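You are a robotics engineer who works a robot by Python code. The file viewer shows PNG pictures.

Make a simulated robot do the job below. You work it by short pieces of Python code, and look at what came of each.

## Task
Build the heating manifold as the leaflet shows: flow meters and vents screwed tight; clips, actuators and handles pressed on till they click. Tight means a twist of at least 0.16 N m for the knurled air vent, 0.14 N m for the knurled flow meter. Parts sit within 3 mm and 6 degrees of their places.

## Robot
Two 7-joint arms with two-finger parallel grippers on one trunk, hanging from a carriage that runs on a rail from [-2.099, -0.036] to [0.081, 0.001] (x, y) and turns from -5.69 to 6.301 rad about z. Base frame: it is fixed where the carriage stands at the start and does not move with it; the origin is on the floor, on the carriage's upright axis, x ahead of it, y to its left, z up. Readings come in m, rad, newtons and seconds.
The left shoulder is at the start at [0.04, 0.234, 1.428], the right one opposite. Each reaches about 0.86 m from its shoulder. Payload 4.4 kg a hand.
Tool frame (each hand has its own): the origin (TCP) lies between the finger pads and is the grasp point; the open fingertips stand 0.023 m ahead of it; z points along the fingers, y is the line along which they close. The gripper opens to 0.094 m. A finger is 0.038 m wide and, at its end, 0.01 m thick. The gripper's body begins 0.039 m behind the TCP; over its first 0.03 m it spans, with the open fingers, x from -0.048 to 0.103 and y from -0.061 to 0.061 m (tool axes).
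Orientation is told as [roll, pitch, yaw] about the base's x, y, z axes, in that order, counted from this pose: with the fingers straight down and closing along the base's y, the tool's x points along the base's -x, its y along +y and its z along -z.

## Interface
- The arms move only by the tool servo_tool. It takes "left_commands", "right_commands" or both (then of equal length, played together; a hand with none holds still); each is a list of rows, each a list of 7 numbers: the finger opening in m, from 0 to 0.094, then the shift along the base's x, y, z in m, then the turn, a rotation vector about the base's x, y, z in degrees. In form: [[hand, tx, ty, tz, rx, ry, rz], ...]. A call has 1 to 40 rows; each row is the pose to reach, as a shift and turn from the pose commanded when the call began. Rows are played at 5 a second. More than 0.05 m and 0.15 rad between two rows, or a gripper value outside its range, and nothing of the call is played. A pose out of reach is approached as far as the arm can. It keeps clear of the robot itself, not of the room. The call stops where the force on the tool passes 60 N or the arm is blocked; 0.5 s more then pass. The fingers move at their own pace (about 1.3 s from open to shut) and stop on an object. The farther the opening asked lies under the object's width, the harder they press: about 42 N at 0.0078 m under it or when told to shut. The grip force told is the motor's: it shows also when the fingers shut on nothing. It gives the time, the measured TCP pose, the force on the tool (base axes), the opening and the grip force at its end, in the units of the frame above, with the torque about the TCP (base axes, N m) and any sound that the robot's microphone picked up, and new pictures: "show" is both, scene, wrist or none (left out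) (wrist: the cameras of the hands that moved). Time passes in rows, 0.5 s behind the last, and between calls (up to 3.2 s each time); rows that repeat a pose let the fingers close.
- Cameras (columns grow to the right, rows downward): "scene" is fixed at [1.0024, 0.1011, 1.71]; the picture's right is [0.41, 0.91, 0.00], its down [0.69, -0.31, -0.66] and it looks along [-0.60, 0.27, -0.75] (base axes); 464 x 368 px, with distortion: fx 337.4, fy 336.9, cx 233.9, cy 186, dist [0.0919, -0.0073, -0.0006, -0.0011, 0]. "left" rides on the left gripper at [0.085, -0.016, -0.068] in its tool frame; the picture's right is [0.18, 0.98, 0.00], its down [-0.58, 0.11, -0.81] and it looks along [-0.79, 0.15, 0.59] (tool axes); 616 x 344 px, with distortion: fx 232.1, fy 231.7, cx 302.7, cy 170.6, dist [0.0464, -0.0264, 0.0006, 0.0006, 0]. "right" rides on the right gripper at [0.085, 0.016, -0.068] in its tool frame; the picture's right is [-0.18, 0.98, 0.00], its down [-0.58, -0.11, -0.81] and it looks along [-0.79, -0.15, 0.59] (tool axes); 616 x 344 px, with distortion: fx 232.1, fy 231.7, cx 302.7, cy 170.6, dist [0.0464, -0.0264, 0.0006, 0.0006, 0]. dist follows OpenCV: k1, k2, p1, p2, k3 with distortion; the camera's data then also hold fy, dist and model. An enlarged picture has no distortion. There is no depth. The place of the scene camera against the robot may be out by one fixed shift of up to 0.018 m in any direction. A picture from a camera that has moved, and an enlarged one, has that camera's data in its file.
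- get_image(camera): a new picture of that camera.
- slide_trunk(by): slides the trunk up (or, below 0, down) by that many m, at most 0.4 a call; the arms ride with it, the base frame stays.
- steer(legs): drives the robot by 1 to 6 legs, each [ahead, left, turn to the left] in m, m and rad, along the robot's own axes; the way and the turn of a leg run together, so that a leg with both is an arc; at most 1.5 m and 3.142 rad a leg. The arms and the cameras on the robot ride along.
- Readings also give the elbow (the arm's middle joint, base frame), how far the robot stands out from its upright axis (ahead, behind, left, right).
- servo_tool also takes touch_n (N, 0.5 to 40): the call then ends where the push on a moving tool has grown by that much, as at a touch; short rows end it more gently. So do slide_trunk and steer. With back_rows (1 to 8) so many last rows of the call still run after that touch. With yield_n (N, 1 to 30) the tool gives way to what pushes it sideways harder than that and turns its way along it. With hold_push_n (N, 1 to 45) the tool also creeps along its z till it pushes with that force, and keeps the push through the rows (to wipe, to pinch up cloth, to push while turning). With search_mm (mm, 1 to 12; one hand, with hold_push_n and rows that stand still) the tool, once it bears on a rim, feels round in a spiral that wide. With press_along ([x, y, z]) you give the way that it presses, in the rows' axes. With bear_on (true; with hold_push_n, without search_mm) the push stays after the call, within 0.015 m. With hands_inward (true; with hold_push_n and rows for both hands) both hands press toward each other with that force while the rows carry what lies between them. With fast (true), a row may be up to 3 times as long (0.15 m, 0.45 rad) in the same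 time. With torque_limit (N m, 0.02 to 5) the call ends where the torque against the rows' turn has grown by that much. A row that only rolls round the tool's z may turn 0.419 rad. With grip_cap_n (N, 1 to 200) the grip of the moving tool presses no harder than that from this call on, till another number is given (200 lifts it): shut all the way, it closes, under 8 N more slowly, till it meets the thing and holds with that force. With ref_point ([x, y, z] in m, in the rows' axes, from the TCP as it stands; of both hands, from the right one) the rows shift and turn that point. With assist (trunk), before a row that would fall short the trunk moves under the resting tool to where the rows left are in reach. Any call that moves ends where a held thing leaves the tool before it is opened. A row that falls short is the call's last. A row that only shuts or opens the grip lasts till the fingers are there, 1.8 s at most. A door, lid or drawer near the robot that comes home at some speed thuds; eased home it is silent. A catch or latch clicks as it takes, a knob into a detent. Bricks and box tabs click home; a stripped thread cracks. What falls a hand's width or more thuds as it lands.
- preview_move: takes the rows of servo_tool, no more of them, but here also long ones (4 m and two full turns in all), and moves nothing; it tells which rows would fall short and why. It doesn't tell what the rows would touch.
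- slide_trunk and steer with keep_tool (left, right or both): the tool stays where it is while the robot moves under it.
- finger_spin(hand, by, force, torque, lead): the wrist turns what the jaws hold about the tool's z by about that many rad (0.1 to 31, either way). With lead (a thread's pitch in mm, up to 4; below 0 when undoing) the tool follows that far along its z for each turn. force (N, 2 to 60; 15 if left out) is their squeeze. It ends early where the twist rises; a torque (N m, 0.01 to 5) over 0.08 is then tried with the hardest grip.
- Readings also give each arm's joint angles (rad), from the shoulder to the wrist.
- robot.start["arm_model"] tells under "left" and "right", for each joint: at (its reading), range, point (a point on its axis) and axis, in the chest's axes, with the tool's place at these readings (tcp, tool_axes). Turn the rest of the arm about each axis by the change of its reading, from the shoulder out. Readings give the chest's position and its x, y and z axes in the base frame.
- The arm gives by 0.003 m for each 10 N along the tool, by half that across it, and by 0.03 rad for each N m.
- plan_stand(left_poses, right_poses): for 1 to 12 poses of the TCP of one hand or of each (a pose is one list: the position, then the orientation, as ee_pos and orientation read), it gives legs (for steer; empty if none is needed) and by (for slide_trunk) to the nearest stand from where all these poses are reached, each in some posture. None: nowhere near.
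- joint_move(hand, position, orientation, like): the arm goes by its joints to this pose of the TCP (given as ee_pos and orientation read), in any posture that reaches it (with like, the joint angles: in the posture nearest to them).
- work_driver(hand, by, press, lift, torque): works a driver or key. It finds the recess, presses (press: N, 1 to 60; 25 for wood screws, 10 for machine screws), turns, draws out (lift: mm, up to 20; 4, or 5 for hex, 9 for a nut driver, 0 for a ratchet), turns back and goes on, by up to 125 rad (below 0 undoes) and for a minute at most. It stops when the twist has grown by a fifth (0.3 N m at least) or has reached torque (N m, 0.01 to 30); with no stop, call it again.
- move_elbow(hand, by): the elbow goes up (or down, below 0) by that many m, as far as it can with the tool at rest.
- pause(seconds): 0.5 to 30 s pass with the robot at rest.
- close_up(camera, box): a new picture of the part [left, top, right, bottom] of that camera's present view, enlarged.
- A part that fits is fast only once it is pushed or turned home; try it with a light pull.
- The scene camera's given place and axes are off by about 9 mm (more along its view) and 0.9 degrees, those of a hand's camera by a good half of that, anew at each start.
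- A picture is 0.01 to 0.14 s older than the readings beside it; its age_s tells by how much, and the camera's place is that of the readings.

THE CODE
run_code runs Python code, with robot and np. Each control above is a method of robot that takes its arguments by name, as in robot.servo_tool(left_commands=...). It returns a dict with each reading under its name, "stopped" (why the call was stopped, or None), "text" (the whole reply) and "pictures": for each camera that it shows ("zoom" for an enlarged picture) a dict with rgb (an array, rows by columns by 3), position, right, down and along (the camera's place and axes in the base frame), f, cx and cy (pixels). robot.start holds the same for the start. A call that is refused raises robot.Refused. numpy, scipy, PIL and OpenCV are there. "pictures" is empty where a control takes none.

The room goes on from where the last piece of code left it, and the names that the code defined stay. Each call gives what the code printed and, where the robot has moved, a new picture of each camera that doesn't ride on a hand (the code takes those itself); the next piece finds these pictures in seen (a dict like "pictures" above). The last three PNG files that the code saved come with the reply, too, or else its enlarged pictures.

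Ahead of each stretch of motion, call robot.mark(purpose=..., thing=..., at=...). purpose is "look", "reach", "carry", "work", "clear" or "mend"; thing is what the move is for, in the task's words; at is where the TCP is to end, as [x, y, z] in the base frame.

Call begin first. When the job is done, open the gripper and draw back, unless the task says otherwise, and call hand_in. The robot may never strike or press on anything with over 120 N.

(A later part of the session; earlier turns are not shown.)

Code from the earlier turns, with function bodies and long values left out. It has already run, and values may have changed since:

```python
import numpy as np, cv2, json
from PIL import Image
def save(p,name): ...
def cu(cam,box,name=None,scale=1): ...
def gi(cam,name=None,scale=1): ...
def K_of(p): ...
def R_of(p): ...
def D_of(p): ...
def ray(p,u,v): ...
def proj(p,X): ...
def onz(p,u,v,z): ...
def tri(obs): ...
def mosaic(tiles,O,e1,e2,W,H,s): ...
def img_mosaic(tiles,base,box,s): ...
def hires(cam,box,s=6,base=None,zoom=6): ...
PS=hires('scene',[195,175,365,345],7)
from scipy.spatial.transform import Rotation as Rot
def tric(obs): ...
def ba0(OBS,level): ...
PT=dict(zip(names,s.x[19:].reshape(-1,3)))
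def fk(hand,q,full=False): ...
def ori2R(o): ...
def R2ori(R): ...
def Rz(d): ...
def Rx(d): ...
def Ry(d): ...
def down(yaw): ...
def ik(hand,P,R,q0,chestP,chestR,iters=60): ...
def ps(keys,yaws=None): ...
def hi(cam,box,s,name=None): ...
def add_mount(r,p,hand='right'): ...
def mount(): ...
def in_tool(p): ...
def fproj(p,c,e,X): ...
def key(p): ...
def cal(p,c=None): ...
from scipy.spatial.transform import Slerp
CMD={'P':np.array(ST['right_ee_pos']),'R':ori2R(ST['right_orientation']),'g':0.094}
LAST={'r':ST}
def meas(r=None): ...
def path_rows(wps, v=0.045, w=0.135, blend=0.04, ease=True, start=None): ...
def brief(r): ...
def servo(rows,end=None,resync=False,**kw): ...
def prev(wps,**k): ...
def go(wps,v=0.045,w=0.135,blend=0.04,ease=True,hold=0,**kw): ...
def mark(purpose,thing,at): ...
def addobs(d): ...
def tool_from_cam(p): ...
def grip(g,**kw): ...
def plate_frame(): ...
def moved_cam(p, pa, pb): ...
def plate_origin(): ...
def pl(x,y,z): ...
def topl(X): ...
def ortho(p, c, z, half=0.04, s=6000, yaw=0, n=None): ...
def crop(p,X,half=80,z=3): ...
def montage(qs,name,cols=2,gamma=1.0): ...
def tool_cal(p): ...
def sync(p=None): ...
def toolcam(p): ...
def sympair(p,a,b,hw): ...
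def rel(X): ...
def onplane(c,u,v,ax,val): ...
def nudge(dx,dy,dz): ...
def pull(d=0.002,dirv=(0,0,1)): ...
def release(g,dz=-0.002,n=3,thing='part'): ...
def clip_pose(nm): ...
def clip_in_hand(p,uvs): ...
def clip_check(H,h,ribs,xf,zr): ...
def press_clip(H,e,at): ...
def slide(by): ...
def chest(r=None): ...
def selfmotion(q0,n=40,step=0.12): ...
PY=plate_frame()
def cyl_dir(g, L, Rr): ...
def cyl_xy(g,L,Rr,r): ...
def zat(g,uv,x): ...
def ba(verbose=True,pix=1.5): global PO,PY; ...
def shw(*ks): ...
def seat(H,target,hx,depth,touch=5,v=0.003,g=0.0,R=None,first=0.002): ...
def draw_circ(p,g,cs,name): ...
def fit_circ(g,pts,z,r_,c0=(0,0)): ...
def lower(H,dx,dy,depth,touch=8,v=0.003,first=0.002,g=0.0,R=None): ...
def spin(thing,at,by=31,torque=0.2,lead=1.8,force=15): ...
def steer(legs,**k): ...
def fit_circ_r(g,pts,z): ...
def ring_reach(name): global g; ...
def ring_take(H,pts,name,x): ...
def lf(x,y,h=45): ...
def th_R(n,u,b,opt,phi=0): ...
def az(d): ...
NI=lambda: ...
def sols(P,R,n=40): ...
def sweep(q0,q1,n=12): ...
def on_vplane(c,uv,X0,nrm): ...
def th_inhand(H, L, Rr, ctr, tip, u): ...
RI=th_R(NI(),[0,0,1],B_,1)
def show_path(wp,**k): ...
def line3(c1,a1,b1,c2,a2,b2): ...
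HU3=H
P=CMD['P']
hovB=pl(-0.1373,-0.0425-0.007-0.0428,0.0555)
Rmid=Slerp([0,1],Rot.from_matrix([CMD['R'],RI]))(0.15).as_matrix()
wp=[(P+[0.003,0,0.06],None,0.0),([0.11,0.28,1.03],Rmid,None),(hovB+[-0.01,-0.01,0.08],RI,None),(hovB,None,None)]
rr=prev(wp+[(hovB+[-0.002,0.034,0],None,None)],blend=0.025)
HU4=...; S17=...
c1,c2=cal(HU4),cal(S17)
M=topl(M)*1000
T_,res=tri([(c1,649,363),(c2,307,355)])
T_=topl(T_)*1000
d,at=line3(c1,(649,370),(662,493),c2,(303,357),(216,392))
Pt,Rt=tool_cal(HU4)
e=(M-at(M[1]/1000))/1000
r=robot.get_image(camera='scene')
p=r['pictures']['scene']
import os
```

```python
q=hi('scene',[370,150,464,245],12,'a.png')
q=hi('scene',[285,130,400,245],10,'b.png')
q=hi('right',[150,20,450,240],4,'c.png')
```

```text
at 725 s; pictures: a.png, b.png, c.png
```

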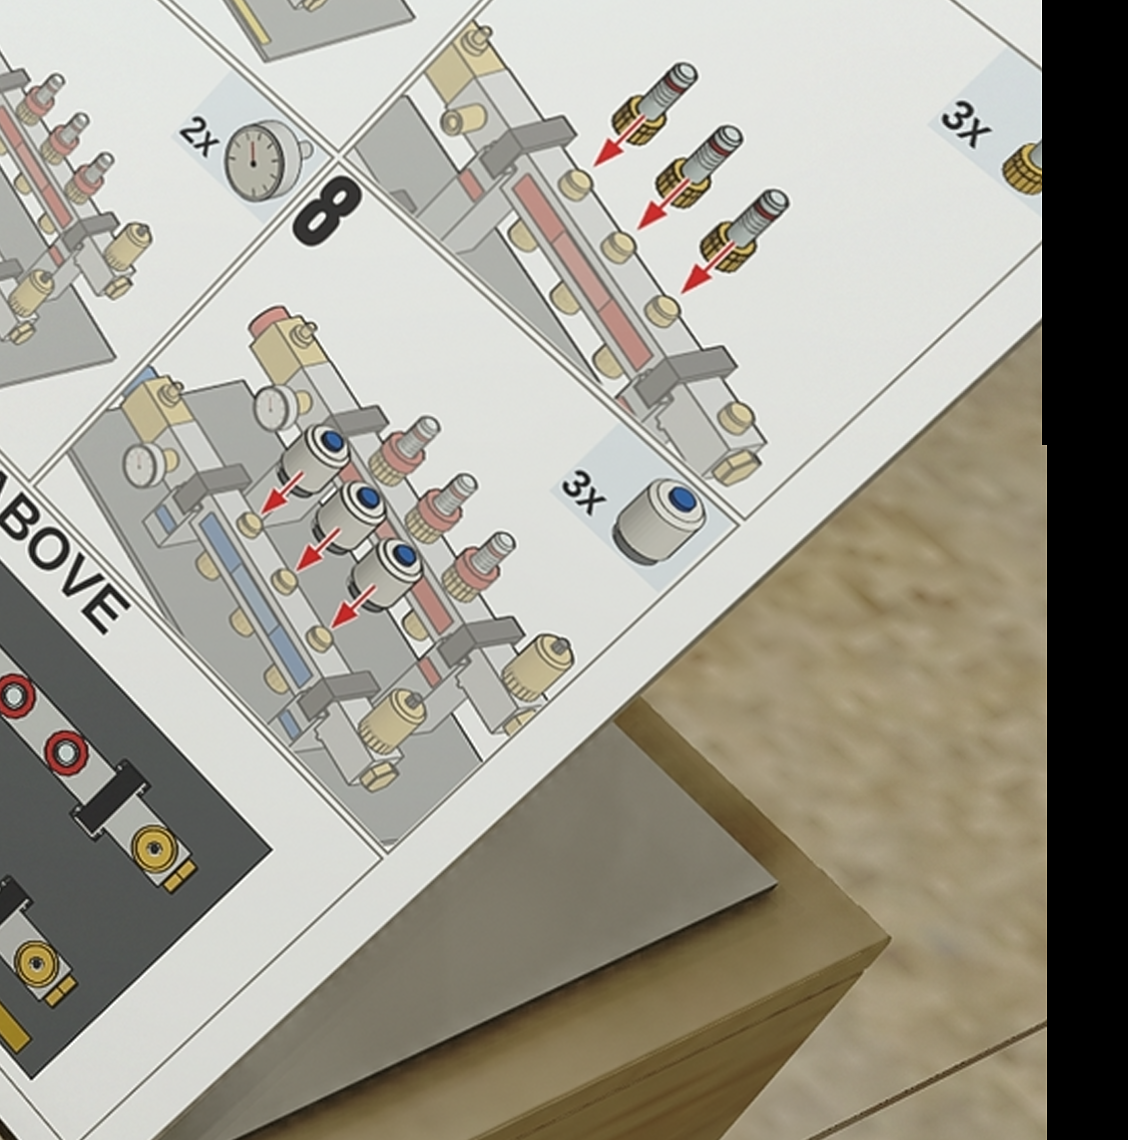

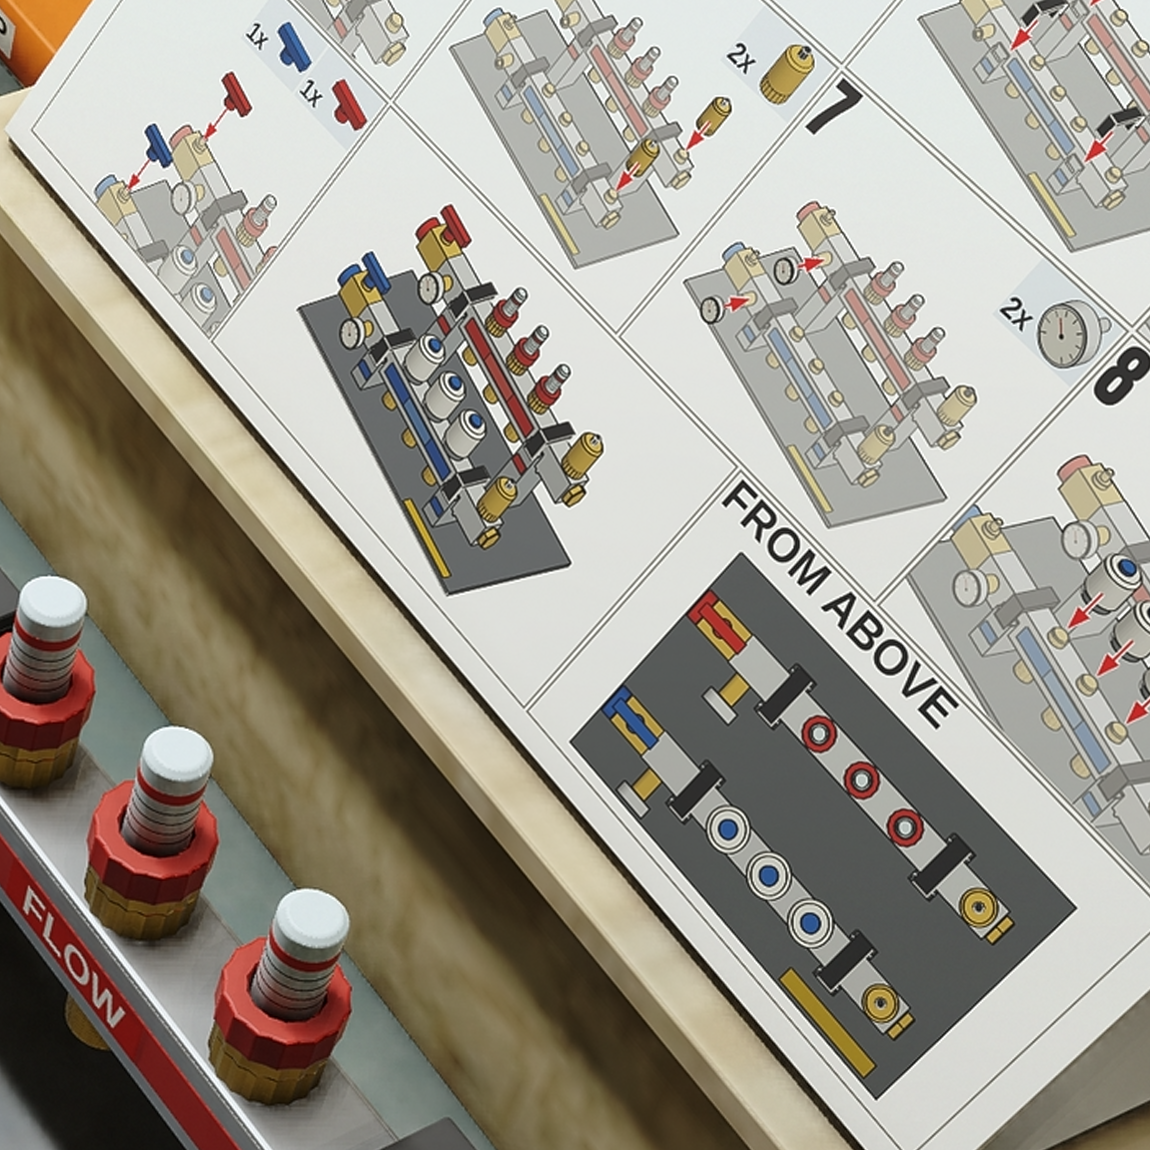

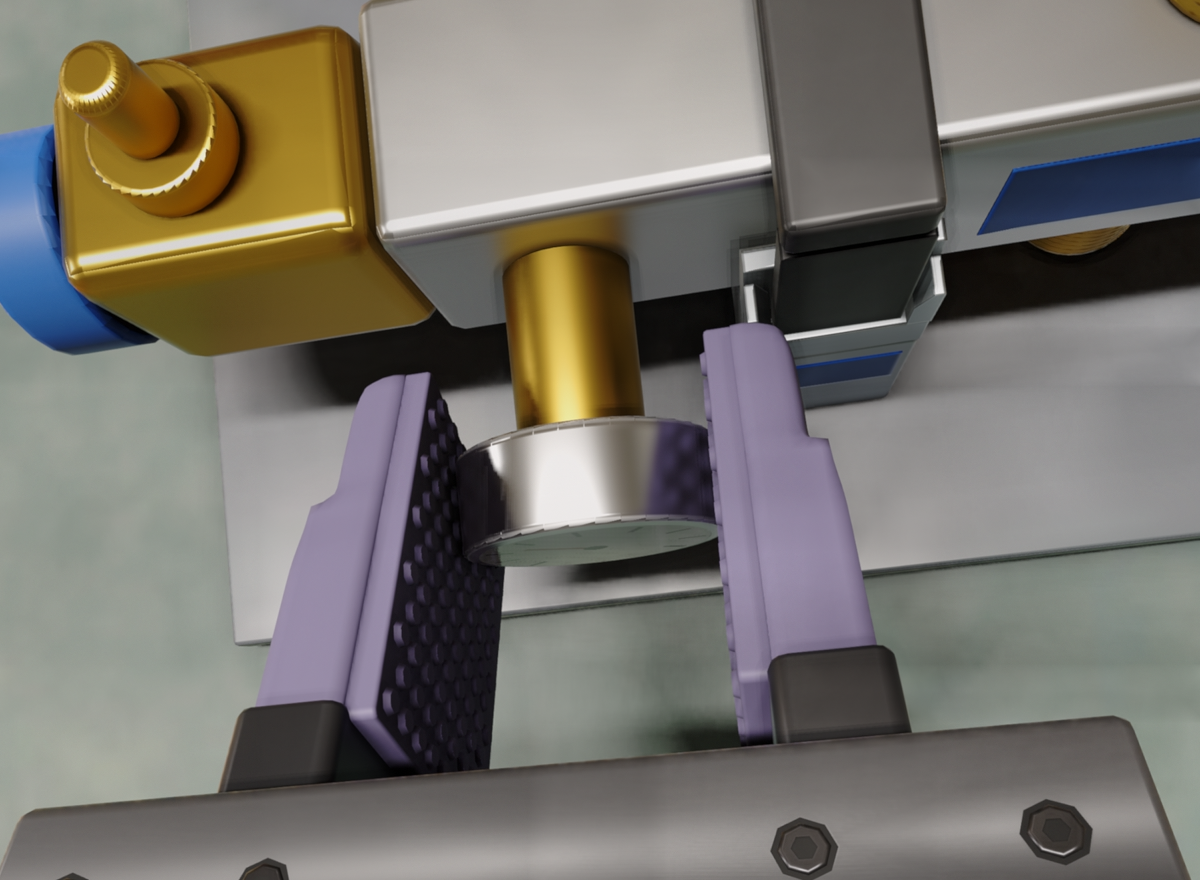

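```python
HU5=q
def simq(wp,start=None,q0=None,ch=None,**k):
    s=start or CMD
    rows,end=path_rows(wp,start=s,**k); q=np.array(q0 if q0 is not None else LAST['r']['right_joint angles']); cP,cR=ch or chest(); out=[];emax=0
    for rw in rows:
        P=s['P']+rw[1:4]; R=Rot.from_rotvec(np.radians(rw[4:7])).as_matrix()@s['R']
        q,e=ik('right',P,R,q,cP,cR); out.append(q); emax=max(emax,e)
    return np.array(out),emax,end
P0,R0_=meas()
s={'P':P0,'R':R0_,'g':0.046}
A=PT['act1']
back=P0+Rz(PY)@[0,-1,0.6]*0.016
for yaw in [-90,-135,-170,170,150,120]:
    Rf=down(yaw)
    sl=Slerp([0,1],Rot.from_matrix([R0_,Rf]))
    wp=[(back,None,0.046),(back+[-0.02,-0.01,0.06],sl(0.1).as_matrix(),0.046),([A[0]+0.03,A[1]-0.01,1.02],Rf,0.07),([A[0],A[1],0.97],Rf,0.07),([A[0],A[1],0.922],Rf,0.07)]
    Q,e,end=simq(wp,start=s); print(yaw,len(Q),round(e,4),Q[-1].round(2),np.abs(Q).max(0).round(2))
    for yp in [PY,PY+180]:
        wp2=[([A[0],A[1],1.0],None,0),(pl(-0.03,0,0.17),down(yp),0),(pl(0.056,0,0.16),down(yp),0),(pl(0.056,0,0.11),down(yp),0)]
        Q2,e,_=simq(wp2,start=end,q0=Q[-1]); print('    ',round(yp),len(Q2),round(e,4),Q2[-1].round(2),np.abs(Q2).max(0).round(2))
```

```text
-90 15 0.0001 [ 0.94  0.34 -1.74  1.5   0.96 -1.2  -1.72] [1.05 1.44 2.03 2.33 1.06 1.35 1.72]
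     3 19 0.1601 [ 1.61  1.44 -2.53  1.49 -1.46  0.66 -1.56] [1.72 1.58 2.54 2.11 1.6  1.32 2.97]
     183 18 0.0 [ 0.82  1.49 -1.62  1.49  1.58 -0.76 -1.55] [1.03 1.59 1.73 2.07 1.58 1.33 1.71]
-135 15 0.0001 [ 0.82  0.35 -1.55  1.5   0.86 -1.3  -1.02] [0.91 1.43 2.03 2.33 1.06 1.48 1.06]
     3 25 0.1602 [ 1.61  1.44 -2.53  1.49 -1.46  0.66 -1.56] [1.72 1.58 2.54 2.09 1.6  1.44 2.97]
     183 18 0.0 [ 0.65  1.49 -1.45  1.49  1.56 -0.78 -1.55] [0.89 1.59 1.54 2.07 1.56 1.45 1.55]
-170 18 0.0 [ 0.71  0.34 -1.4   1.5   0.77 -1.39 -0.49] [0.79 1.42 2.03 2.34 1.06 1.6  0.87]
     3 29 0.1604 [ 1.61  1.44 -2.52  1.49 -1.46  0.66 -1.56] [1.72 1.58 2.54 2.08 1.61 1.53 2.97]
     183 18 0.0 [ 0.52  1.49 -1.3   1.49  1.55 -0.79 -1.55] [0.77 1.59 1.39 2.07 1.56 1.55 1.55]
170 20 0.0 [ 0.65  0.32 -1.3   1.5   0.71 -1.43 -0.2 ] [0.73 1.41 2.03 2.33 1.06 1.67 0.79]
     3 28 0.0002 [-0.34  1.34 -0.22  1.49  1.36 -1.    1.56] [0.69 1.66 1.29 2.07 1.56 1.65 1.94]
     183 18 0.0 [ 0.43  1.49 -1.2   1.49  1.54 -0.8  -1.55] [0.7  1.6  1.29 2.07 1.55 1.6  1.55]
150 22 0.0 [ 0.58  0.3  -1.2   1.5   0.65 -1.48  0.09] [0.68 1.4  2.03 2.33 1.06 1.74 0.74]
     3 26 0.0001 [-0.38  1.16  0.05  1.49  1.19 -1.2   1.5 ] [0.62 1.21 1.19 2.07 1.23 1.71 1.79]
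     183 18 0.0 [ 0.34  1.48 -1.1   1.49  1.53 -0.81 -1.55] [0.63 1.6  1.19 2.07 1.54 1.66 1.55]
120 26 0.0 [ 0.47  0.25 -1.02  1.5   0.52 -1.56  0.5 ] [0.61 1.39 2.03 2.32 1.06 1.87 0.69]
     3 22 0.0 [-0.29  0.89  0.31  1.49  0.93 -1.47  1.34] [0.49 0.92 1.02 2.07 0.97 1.8  1.6 ]
     183 18 0.0001 [ 0.16  1.47 -0.9   1.49  1.51 -0.83 -1.55] [0.5  1.6  1.02 2.07 1.54 1.75 1.55]
at 725 s; pictures: none, as the robot has not moved
```

```python
P0,R0_=meas()
d=(P0-CMD['P'])*0.75
mark('clear','thermometer',P0+Rz(PY)@[0,-1,0.6]*0.016)
r=servo([[0.046,*d,0,0,0]]*3)
sync()
P0,R0_=CMD['P'],CMD['R']
back=P0+Rz(PY)@[0,-1,0.6]*0.016
Rf=down(-135); sl=Slerp([0,1],Rot.from_matrix([R0_,Rf]))
A=PT['act1']
wp=[(back,None,0.046),(back+[-0.02,-0.01,0.07],sl(0.1).as_matrix(),0.046),([A[0]+0.04,A[1]-0.015,1.03],Rf,0.07),([A[0],A[1],0.975],Rf,0.07),([A[0],A[1],0.922],Rf,0.07)]
prev(wp); show_path(wp)
```

```text
t=726.1 P=[0.4968 0.2939 0.9429] rpy=[ -0.3  57.9 -87. ] F=[0.2, -0.5, 0.3] T=[0.01, 0.0, 0.01] open=0.0463 gf=0.1 q=[0.555, 1.292, -2.014, 1.888, -1.047, -1.08, -0.653] cz=1.4382 | right_mean force: [0.07, -1.1, 0.49] / right joints allow a turn about the tool's z of: [3.665, -2.443]
   off cmd mm [ 0.4  1.2 -0.7] deg [-0.08  0.42  0.11]
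16 every row is in reach
[0.497 0.282 0.952] lowest [0.526 0.293 0.923] 1
[0.471 0.273 1.014] lowest [0.499 0.279 0.984] 1
[0.401 0.3   1.024] lowest [0.428 0.296 0.992] 1
[0.326 0.332 1.026] lowest [0.349 0.318 0.993] 1
[0.25  0.364 1.027] lowest [0.262 0.39  0.995] 13
[0.174 0.396 1.029] lowest [0.187 0.413 0.991] 13
[0.109 0.422 1.003] lowest [0.121 0.434 0.963] 13
[0.088 0.43  0.937] lowest [0.1   0.442 0.897] 13
[0.088 0.43  0.922] lowest [0.1   0.442 0.882] 13
at 726 s; pictures: scene
```

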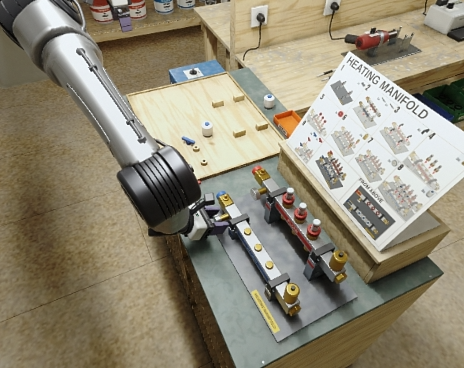

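```python
mark('reach','actuator',[A[0],A[1],0.922])
r=go(wp)
HX=hi('right',[160,20,460,240],4,'a.png'); add_mount(r,HX)
S18=hi('scene',[195,155,365,345],7,'b.png')
```

```text
t=729.7 P=[0.0877 0.4295 0.9213] rpy=[ 1.000e-01 -1.000e-01 -1.346e+02] F=[0.1, -0.6, -0.8] T=[0.0, 0.0, 0.0] open=0.0703 gf=0.1 q=[0.82, 0.344, -1.56, 1.496, 0.869, -1.302, -1.026] cz=1.4379 | right joints allow a turn about the tool's z of: [4.887, -2.269]
   off cmd mm [-0.8 -0.4 -0.7] deg [-0.12 -0.04  0.35]
at 730 s; pictures: scene, a.png, b.png
```

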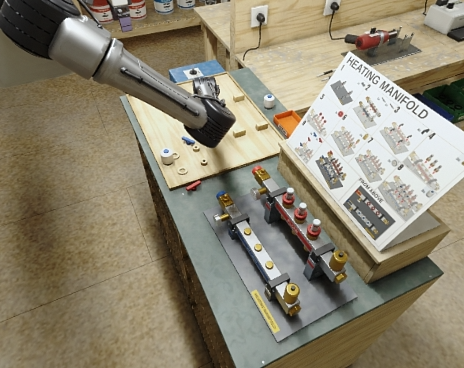

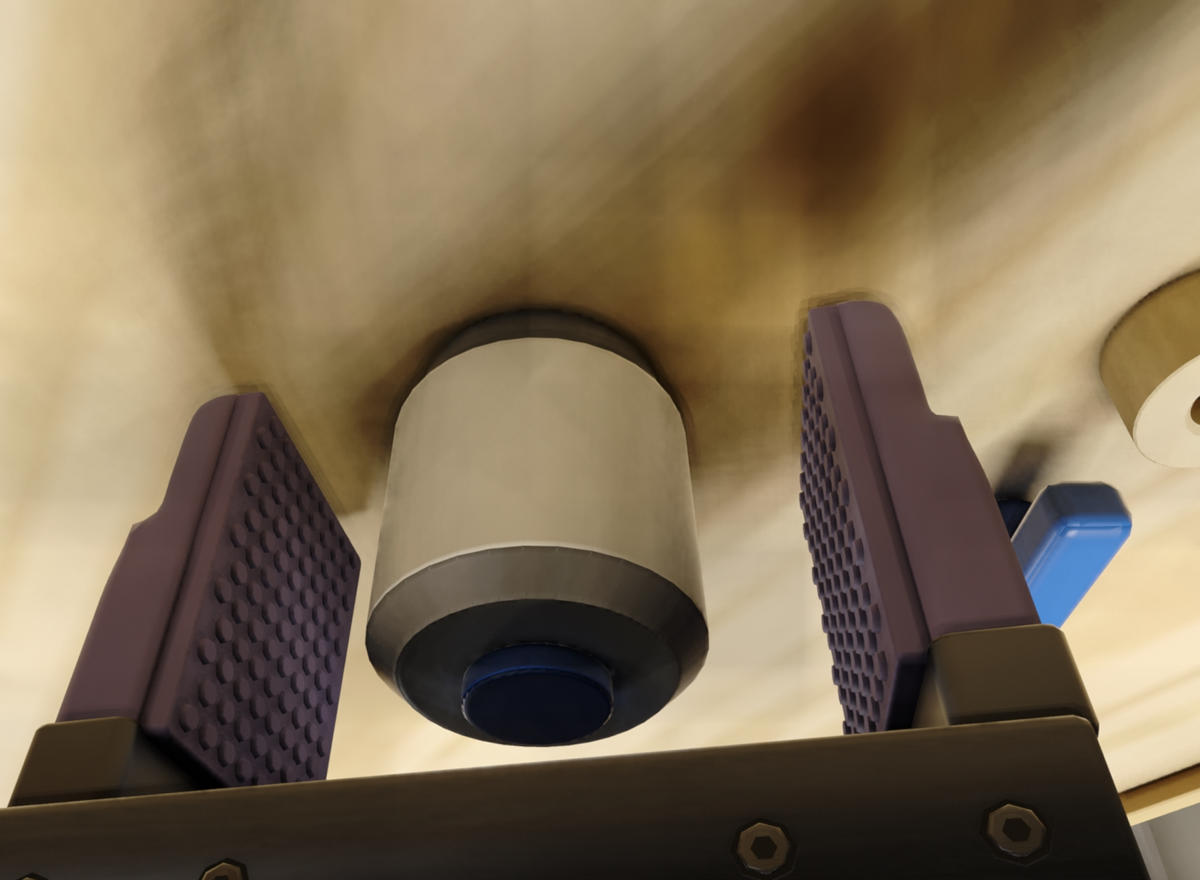

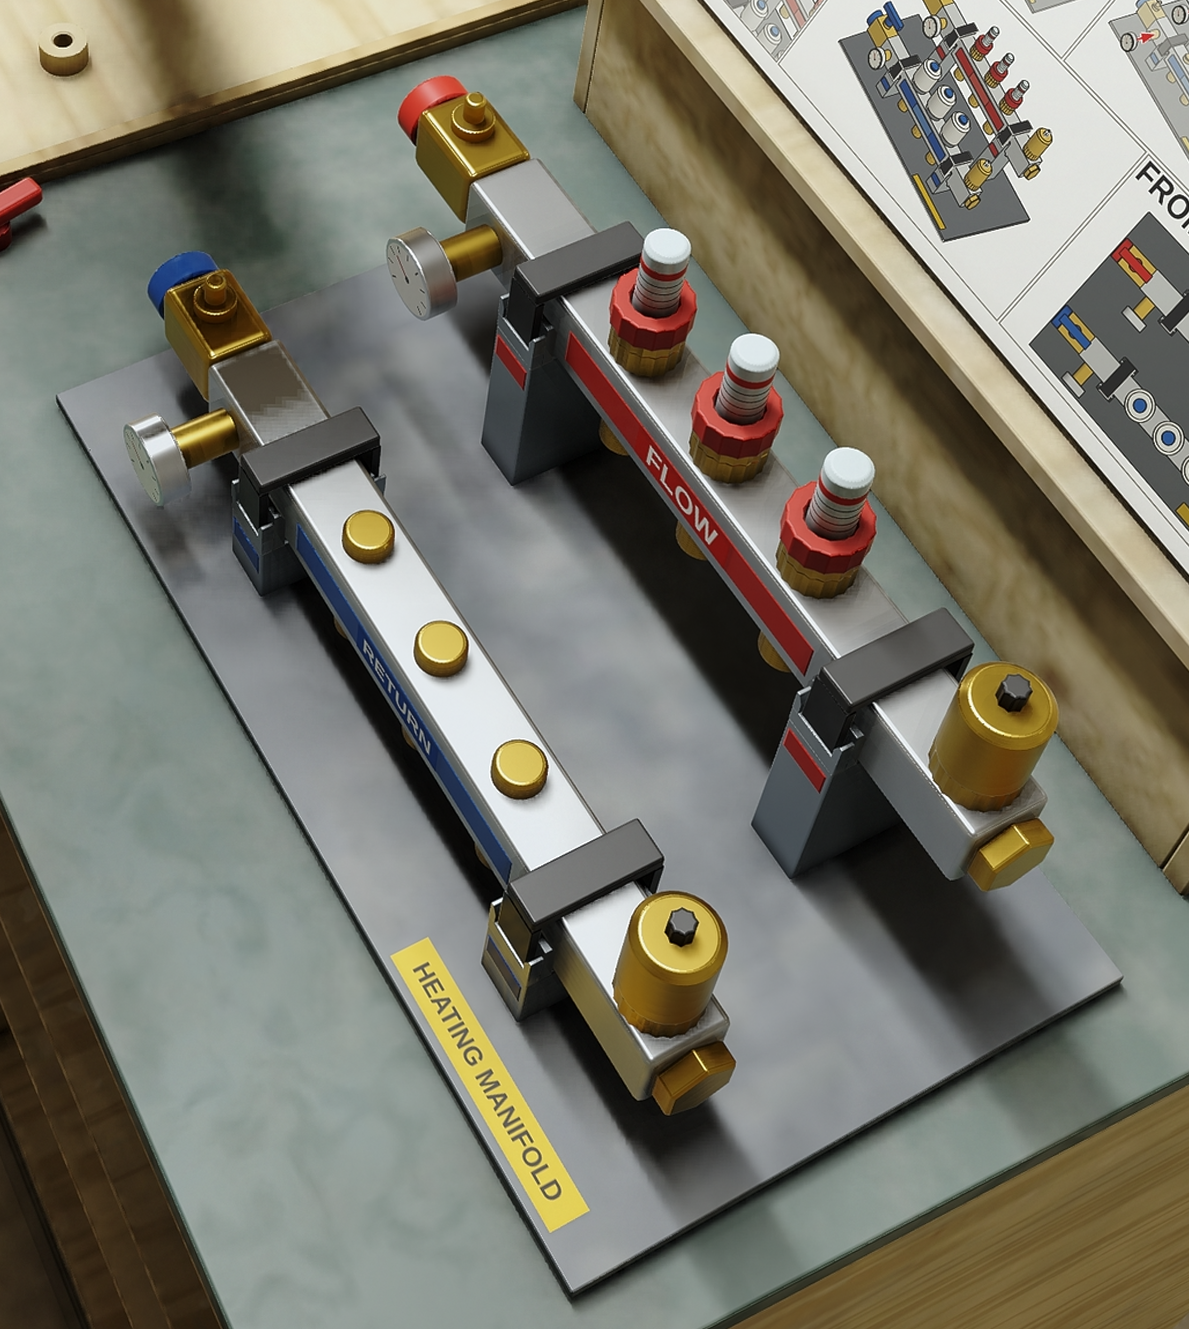

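```python
g=toolcam(HX)
L=[(372,610),(393,440)]; Rr=[(706,610),(688,440)]
for r_ in (0.020,0.0205,0.021): print(r_,cyl_xy(g,L,Rr,r_))
gw=cal(HX)
for z in (0.939,0.94,0.941): print(z,onz(gw,537,706,z).round(4))
for z in (-0.018,-0.019,-0.020): print(z,(onz(g,537,706,z)*1000).round(1), fit_circ_r(g,[(463,706),(537,668),(612,703),(537,742),(485,680),(590,678),(590,731),(485,733)],z))
print(tool_cal(HX)[0],meas()[0])
```

```text
0.02 (array([ 0.00406032, -0.00074271]), array([24.76, 25.11]), array([-0.2, -0.3]))
0.0205 (array([ 0.00181968, -0.00123301]), array([24.76, 25.11]), array([-0.2, -0.3]))
0.021 (array([-0.00042095, -0.00172331]), array([24.76, 25.11]), array([-0.2, -0.3]))
0.939 [0.0826 0.4297 0.939 ]
0.94 [0.0841 0.4307 0.94  ]
0.941 [0.0855 0.4316 0.941 ]
-0.018 [ -1.3  -2.  -18. ] [-1.65 -2.03  8.93]
-0.019 [  0.5  -1.6 -19. ] [ 0.06 -1.66  8.77]
-0.02 [  2.2  -1.3 -20. ] [ 1.77 -1.28  8.61]
[0.08659927 0.43019541 0.92212599] [0.0877 0.4295 0.9213]
at 730 s; pictures: none, as the robot has not moved
```

```python
Pg,Rg=sync(HX)
d=Rg@[0,-0.0016,0]
mark('reach','actuator',Pg+d)
r=servo([[0.05,*d,0,0,0],[0.0,*d,0,0,0]]+[[0.0,*d,0,0,0]]*3)
print(r['text'][-300:])
```

```text
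t=731.4 P=[0.0859 0.4311 0.9201] rpy=[ 1.000e-01 -1.000e-01 -1.346e+02] F=[0.0, 0.0, 0.4] T=[0.01, -0.01, 0.0] open=0.0406 gf=41.6 q=[0.82, 0.34, -1.559, 1.492, 0.869, -1.3, -1.028] cz=1.4379 | right_mean force: [0.04, -0.33, -0.24] / right joints allow a turn about the tool's z of: [4.887, -2.269]
   off cmd mm [-0.1  0.1 -1.6] deg [0.02 0.09 0.03]
llow a turn about the tool's z of: [4.887, -2.269]
trunk travel left (down, up): [-0.735, 0.035]
robot x, y, heading: [0.0811, 0.0052, 1.654]
stands out: [0.492, 0.094, 0.677, 0.397]
chest position: [0.0772, 0.0017, 1.4379]
chest axes: [[-0.087, 0.9962, 0.0], [-0.9962, -0.087, 0.0], [0.0, 0.0, 1.0]]
at 731 s; pictures: scene
```

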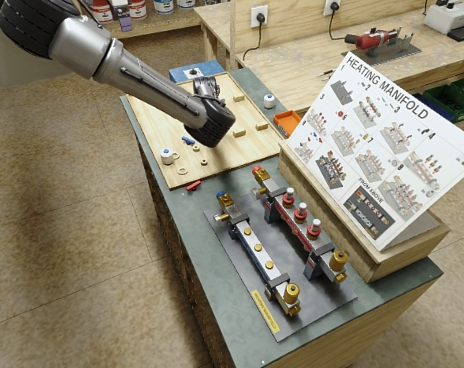

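```python
HX2=hi('right',[160,20,460,240],4,'a.png'); add_mount(r,HX2)
shw('Bp1','Bp2','Bp3')
P0=CMD['P']; Rp=down(PY+180)
x1=topl(PT['Bp1'])
wp=[(P0+[0,0,0.05],None,0),([0.17,0.40,1.035],down(-145),0),(pl(x1[0]-0.02,x1[1],0.150),Rp,0),(pl(x1[0],x1[1],0.135),Rp,0),(pl(x1[0],x1[1],0.1135),Rp,0)]
prev(wp)
def showp(wp,**k):
    rows,_=path_rows(wp,**k)
    for rw in rows: 
        p=CMD['P']+rw[1:4]; print(p.round(3),(topl(p)*1000).round(0))
showp(wp)
```

```text
{'Bp1': [-53.8, 0.1, 74.0], 'Bp2': [1.0, 0.2, 74.1], 'Bp3': [56.1, 0.4, 74.1]}
15 every row is in reach
[0.086 0.431 0.937] [-539.  103.   50.]
[0.092 0.429 0.968] [-534.  101.   80.]
[0.121 0.418 0.998] [-505.   88.  111.]
[0.157 0.406 1.023] [-470.   74.  136.]
[0.198 0.397 1.035] [-429.   63.  147.]
[0.243 0.392 1.035] [-385.   55.  148.]
[0.287 0.387 1.036] [-341.   47.  148.]
[0.331 0.382 1.036] [-297.   39.  149.]
[0.376 0.376 1.036] [-253.   32.  149.]
[0.42  0.371 1.036] [-209.   24.  149.]
[0.465 0.366 1.037] [-165.   16.  149.]
[0.509 0.361 1.037] [-121.    8.  150.]
[0.553 0.357 1.035] [-77.   1. 147.]
[0.576 0.357 1.016] [-54.   0. 129.]
[0.577 0.357 1.001] [-54.   0. 113.]
at 731 s; pictures: scene, a.png
```

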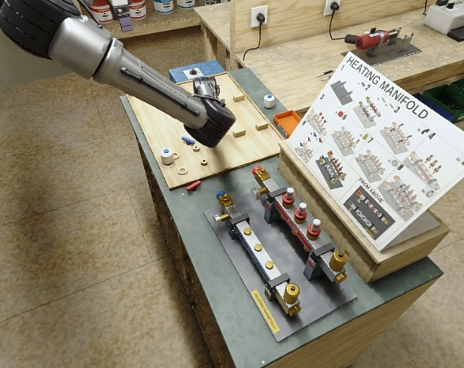

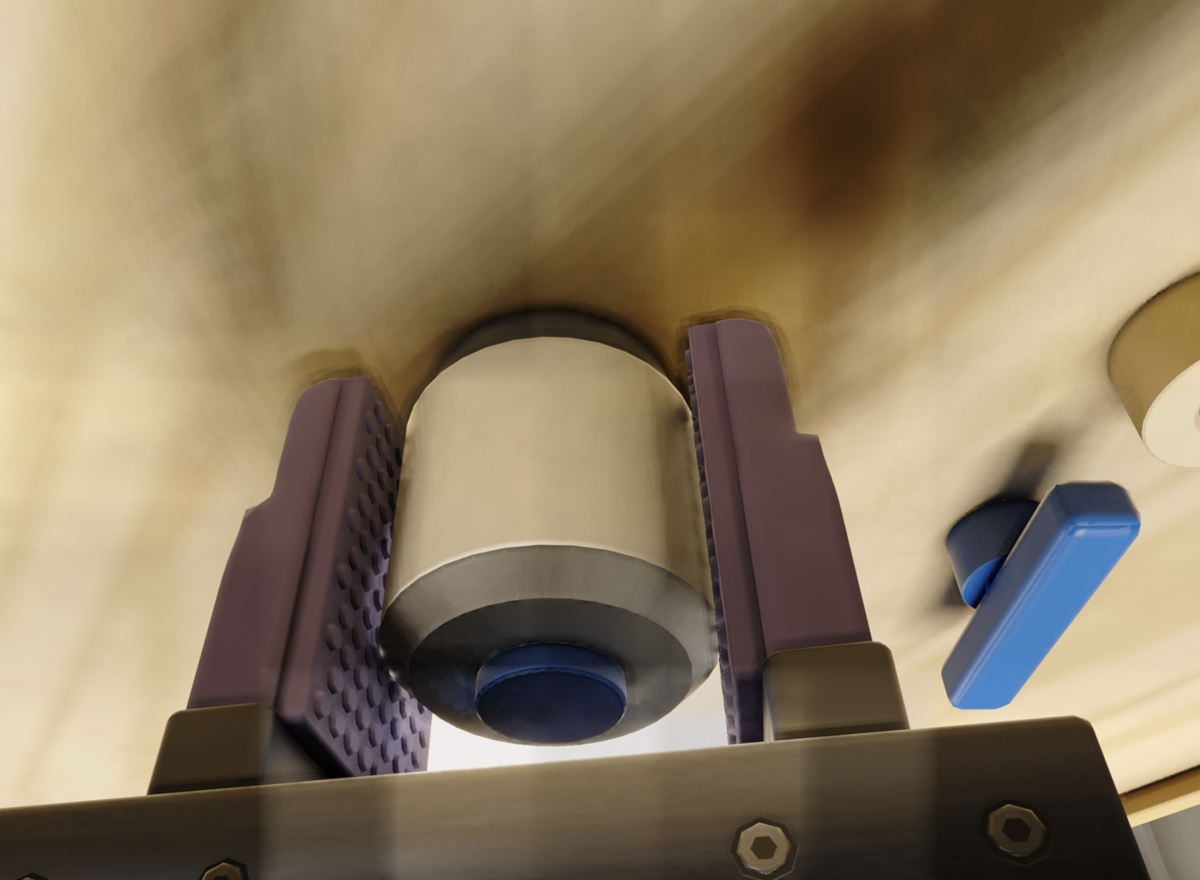

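```python
mark('carry','actuator',pl(x1[0],x1[1],0.098))
r=go(wp)
HX3=hi('right',[140,0,480,220],4,'a.png'); add_mount(r,HX3)
S19=hi('scene',[195,155,365,345],7,'b.png')
```

```text
t=734.9 P=[0.5766 0.3557 1.002 ] rpy=[-1.000e-01  1.000e-01 -1.765e+02] F=[-0.5, 0.3, -1.2] T=[-0.03, -0.03, 0.0] open=0.0406 gf=41.4 q=[0.614, 1.471, -1.398, 1.805, 1.243, -0.843, -1.094] cz=1.4373 | right joints allow a turn about the tool's z of: [4.014, -1.92]
   off cmd mm [-0.1 -1.3  1.3] deg [ 0.06 -0.05  0.05]
at 735 s; pictures: scene, a.png, b.png
```

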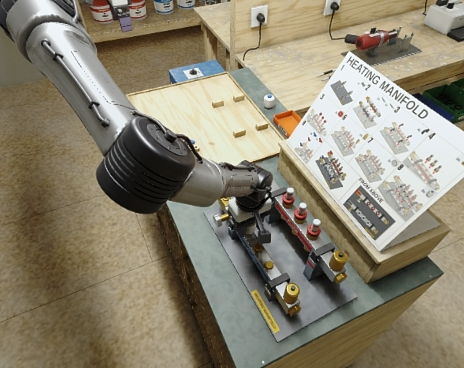

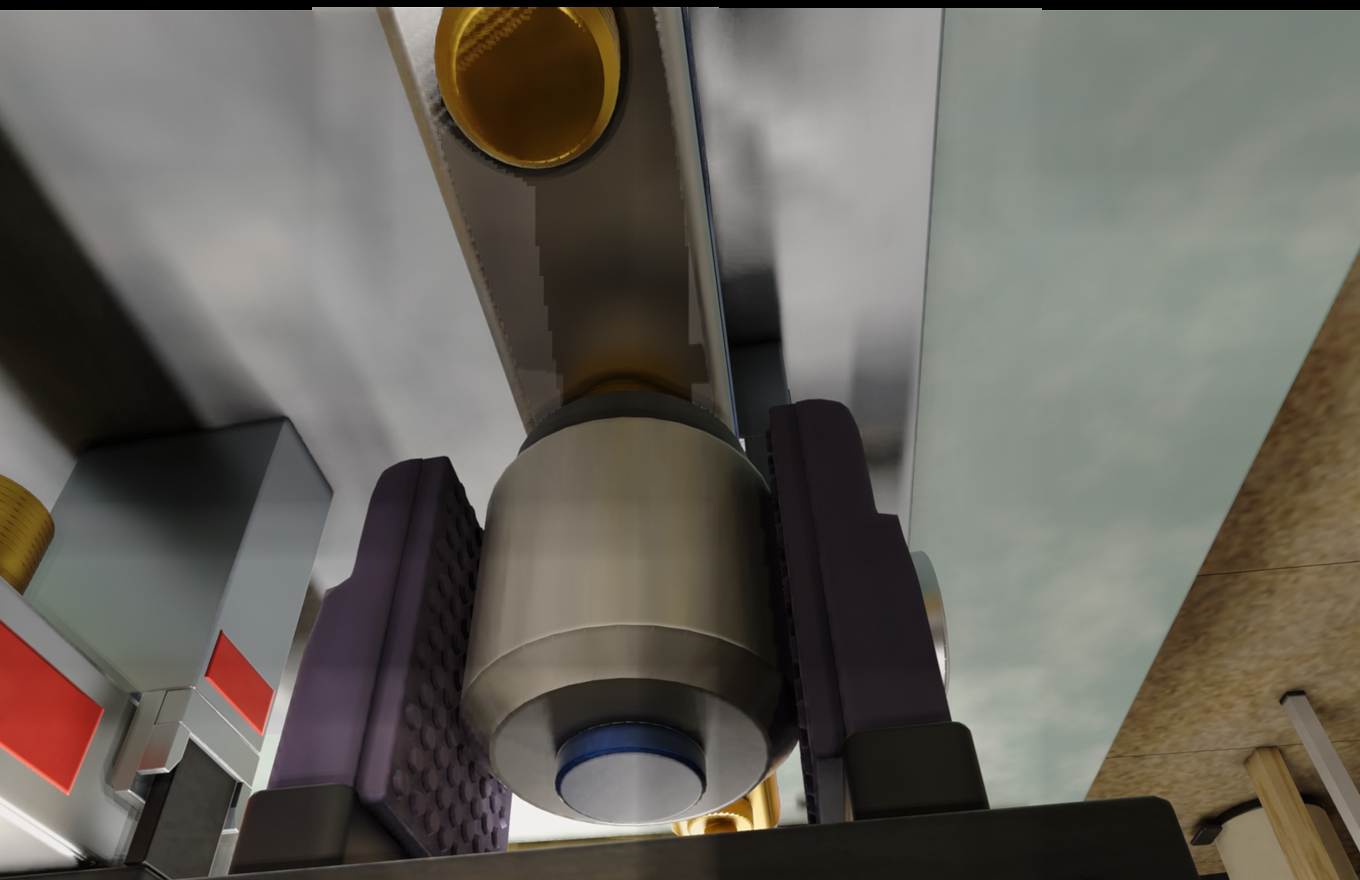

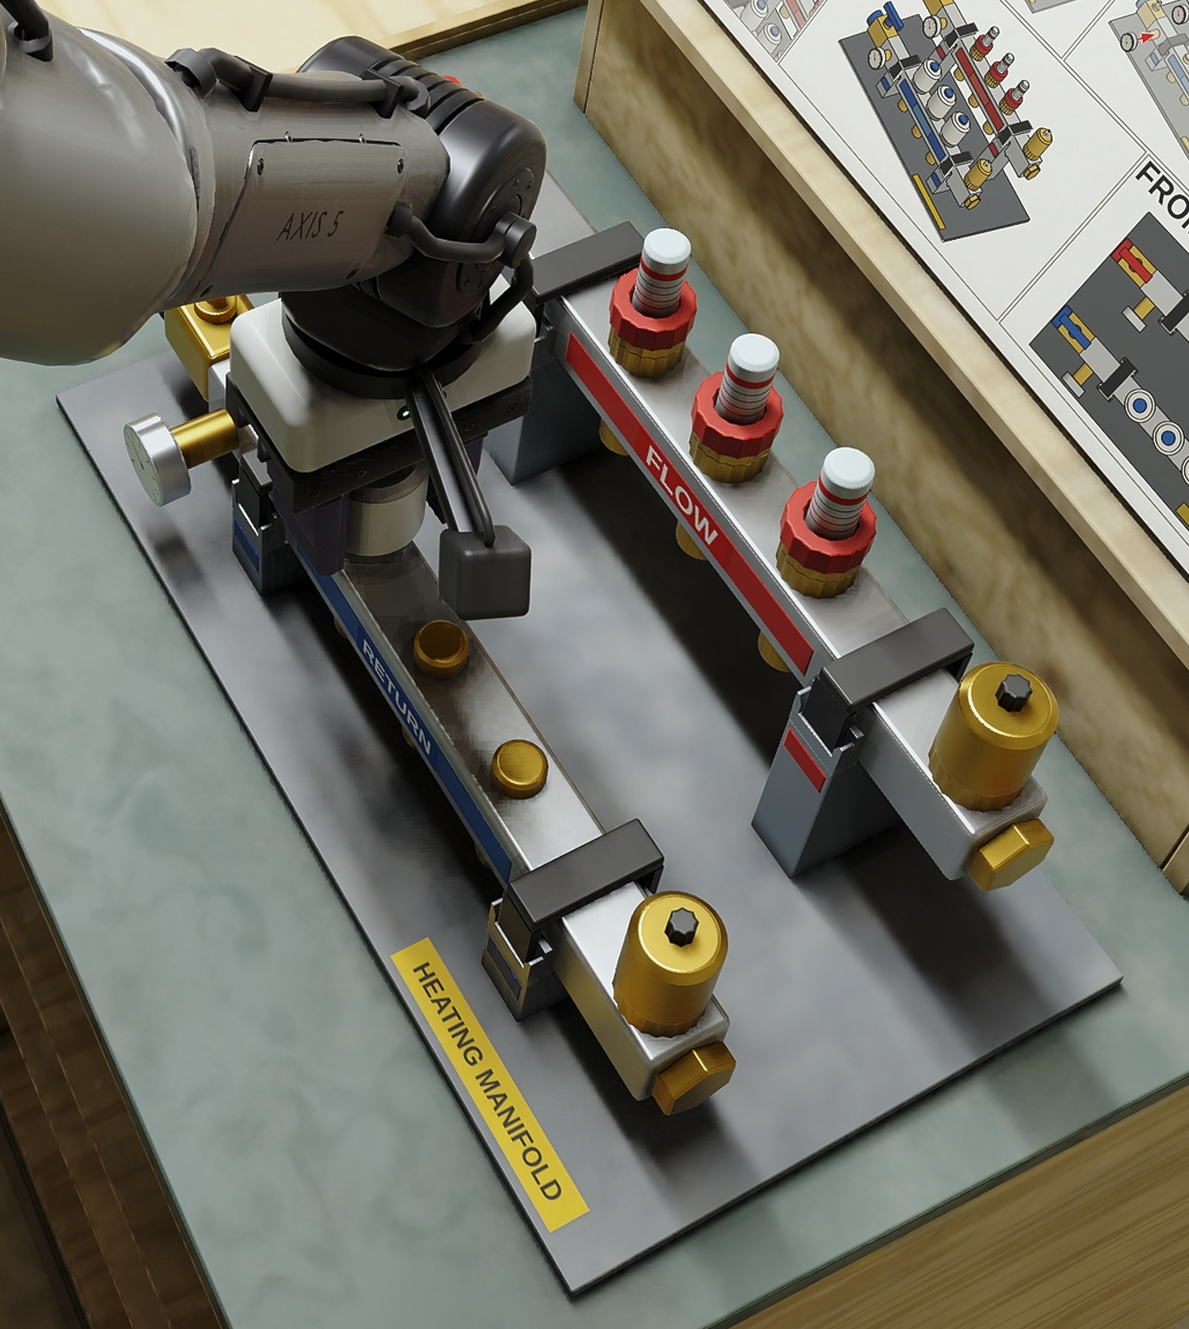

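```python
gw=cal(HX3)
for k in ['Bp2','R1a','R1b','B1b','B1a','P1']: print(k,proj(gw,PT[k]).round(0))
g=toolcam(HX3)
Pt,Rt=tool_cal(HX3); print((topl(Pt)*1000).round(1),(topl(meas()[0])*1000).round(1))
inner=[(455,68),(462,105),(490,143),(530,158),(575,147),(599,112),(605,75),(596,35)]
for z in (0.039,0.040,0.041,0.042): print(z,fit_circ_r(g,inner,z))
L=[(472,660),(486,520)]; Rr=[(789,690),(772,510)]
dot=[(561,787),(630,753),(702,785),(632,822),(580,763),(682,762),(685,810),(580,810)]
for z in (-0.019,-0.020): print(z,fit_circ_r(g,dot,z))
q=crop(HX3,PT['Bp1']+[0.012,0,-0.009],half=130,z=4); Image.fromarray(np.clip(q['rgb'].astype(float)*2,0,255).astype(np.uint8)).save('a.png'); Q1=q
q=crop(HX3,PT['Bp2'],half=130,z=4); Image.fromarray(np.clip(q['rgb'].astype(float)*1.5,0,255).astype(np.uint8)).save('b.png'); Q2=q
```

```text
Bp2 [[551.  70.]]
R1a [[343. 491.]]
R1b [[296. 413.]]
B1b [[788. 338.]]
B1a [[794. 428.]]
P1 [[905. 667.]]
[-53.    1.2 114. ] [-53.9  -1.2 114.8]
0.039 [53.87 -1.05  8.23]
0.04 [53.52 -1.22  8.31]
0.041 [53.17 -1.4   8.38]
0.042 [52.81 -1.57  8.45]
-0.019 [-0.53 -0.12  8.28]
-0.02 [1.2  0.23 8.13]
at 735 s; pictures: a.png, b.png
```

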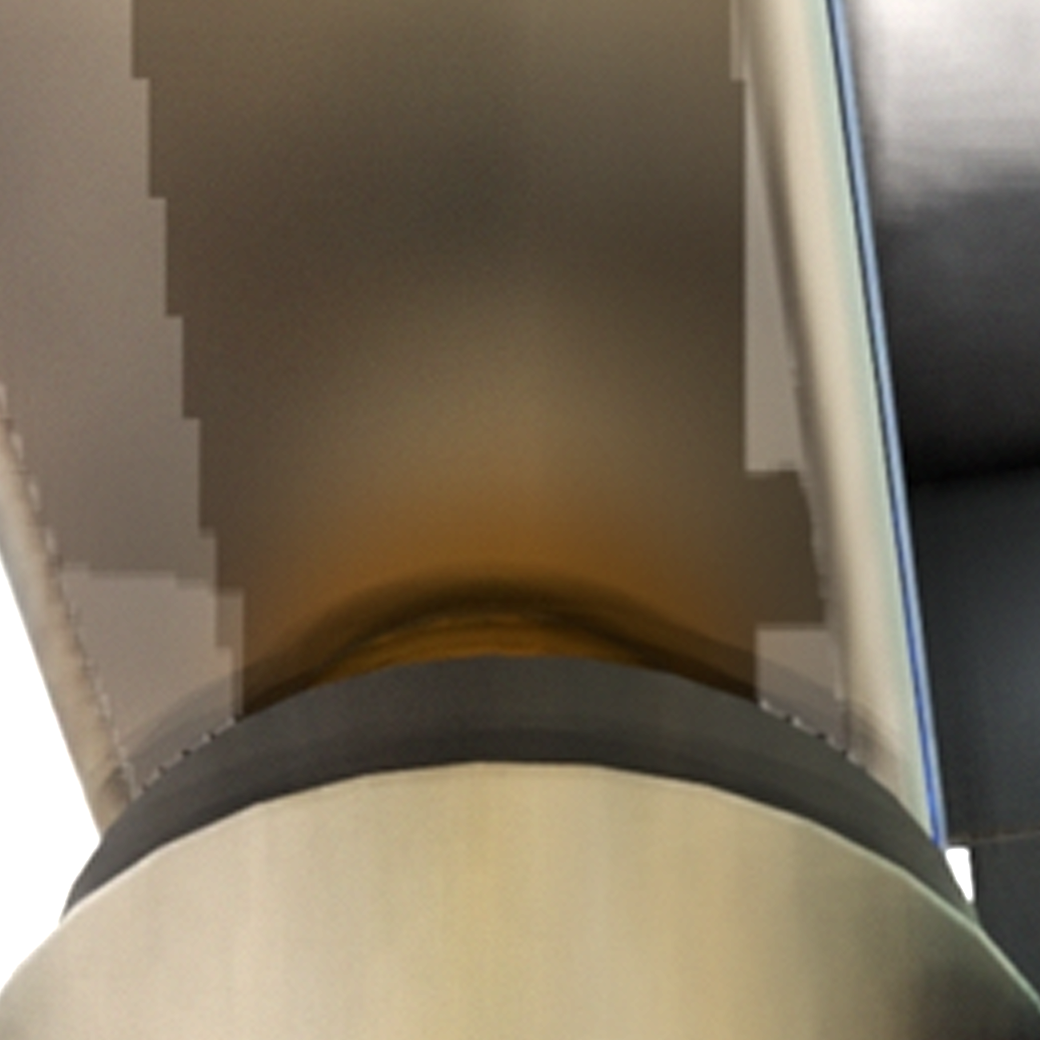

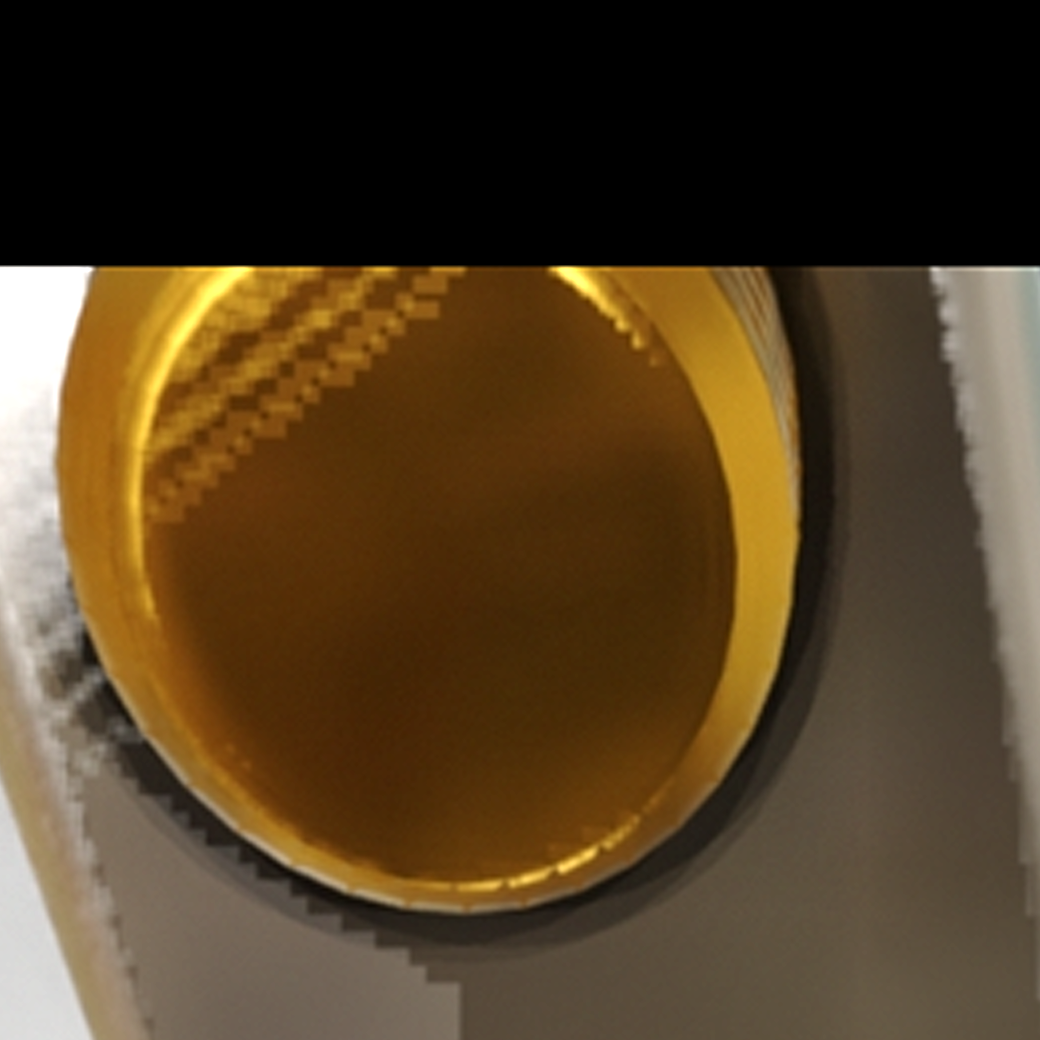

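```python
def tq(q,H): 
    g=toolcam(H); o=dict(q); 
    for k in ('position','right','down','along'): o[k]=g[k]
    o.pop('_R',None); return o
g1=tq(Q1,HX3); g2=tq(Q2,HX3)
arc=[(320,677),(400,630),(490,612),(580,622),(680,670)]
for z in (0.048,0.049,0.050): print(z,fit_circ(g1,arc,z,0.0103))
base=[(100,845),(140,790),(240,717),(350,675),(500,656),(640,667),(760,703),(850,752),(945,850)]
for z in (0.031,0.032,0.033): print(z,fit_circ_r(g1,base,z))
wh=[(62,920),(150,857),(260,803),(370,773),(490,762),(620,768),(720,790),(810,825),(900,868),(975,920)]
for z in (0.021,0.022,0.023,0.024,0.025): print(z,fit_circ_r(g1,wh,z))
outer=[(58,450),(75,590),(140,730),(240,835),(350,890),(470,912),(580,895),(680,828),(760,715),(798,540)]
for z in (0.040,0.041,0.042,0.043): print(z,fit_circ_r(g2,outer,z))
addobs({'R1a':[(HX3,332,491)],'R1b':[(HX3,286,418)],'Bp2':[(HX3,530,70)],'B1b':[(HX3,779,341)]})
ba(); print((topl(tool_cal(HX3)[0])*1000).round(1)); shw('Bp1','Bp2','Bp3')
```

```text
0.048 (array([-1.96, -1.35]), array([-0.02,  0.  ,  0.03, -0.  , -0.02]))
0.049 (array([-2.65, -1.5 ]), array([-0.01,  0.  ,  0.02, -0.01, -0.  ]))
0.05 (array([-3.34, -1.65]), array([ 0.01, -0.  ,  0.01, -0.02,  0.01]))
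0.031 [ 0.97 -0.04 17.81]
0.032 [ 0.09 -0.22 17.98]
0.033 [-0.8  -0.4  18.15]
0.021 [ 1.6   0.09 20.51]
0.022 [ 0.62 -0.1  20.73]
0.023 [-0.35 -0.3  20.94]
0.024 [-1.32 -0.5  21.16]
0.025 [-2.29 -0.7  21.38]
0.04 [54.16 -1.35 10.02]
0.041 [53.81 -1.53 10.11]
0.042 [53.46 -1.71 10.2 ]
0.043 [53.11 -1.89 10.29]
right [  1.   -1.  -10.3] [-0.08  0.54  0.03] cost 143.2 rms 0.86 PY 3.42 PO [0.6304 0.3603 0.8872]
  big standc right 1405 447 [-0.7  6. ]
[-53.1  -0.8 113.4]
{'Bp1': [-53.9, 0.1, 74.0], 'Bp2': [0.9, 0.2, 74.1], 'Bp3': [56.0, 0.4, 74.1]}
at 735 s; pictures: none, as the robot has not moved
```

```python
mark('work','actuator',pl(-0.0538,0.0002,0.097))
r=lower(HX3,-0.0011,0.0011,0.026,touch=22,v=0.003,first=0.003,R=down(PY+180))
HX4=hi('right',[140,0,480,220],4,'a.png')
S20=hi('scene',[215,195,300,290],12,'b.png')
```

```text
t=737.4 P=[0.5747 0.3564 0.9868] rpy=[ 1.000e-01 -1.000e-01 -1.764e+02] F=[-0.7, 0.9, 0.2] T=[-0.11, -0.03, 0.05] open=0.0406 gf=41.8 q=[0.597, 1.443, -1.401, 1.773, 1.23, -0.827, -1.094] cz=1.437 | right joints allow a turn about the tool's z of: [4.014, -1.92] / heard: snap / stopped in row 10 (right hand): the force on the tool changed by as much as was asked; the commanded pose now lies on the row's line, as far along as the tool got
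   off cmd mm [0. 0. 0.] deg [0. 0. 0.]
[-55.8  -0.5  99.6]
at 737 s; pictures: scene, a.png, b.png
```

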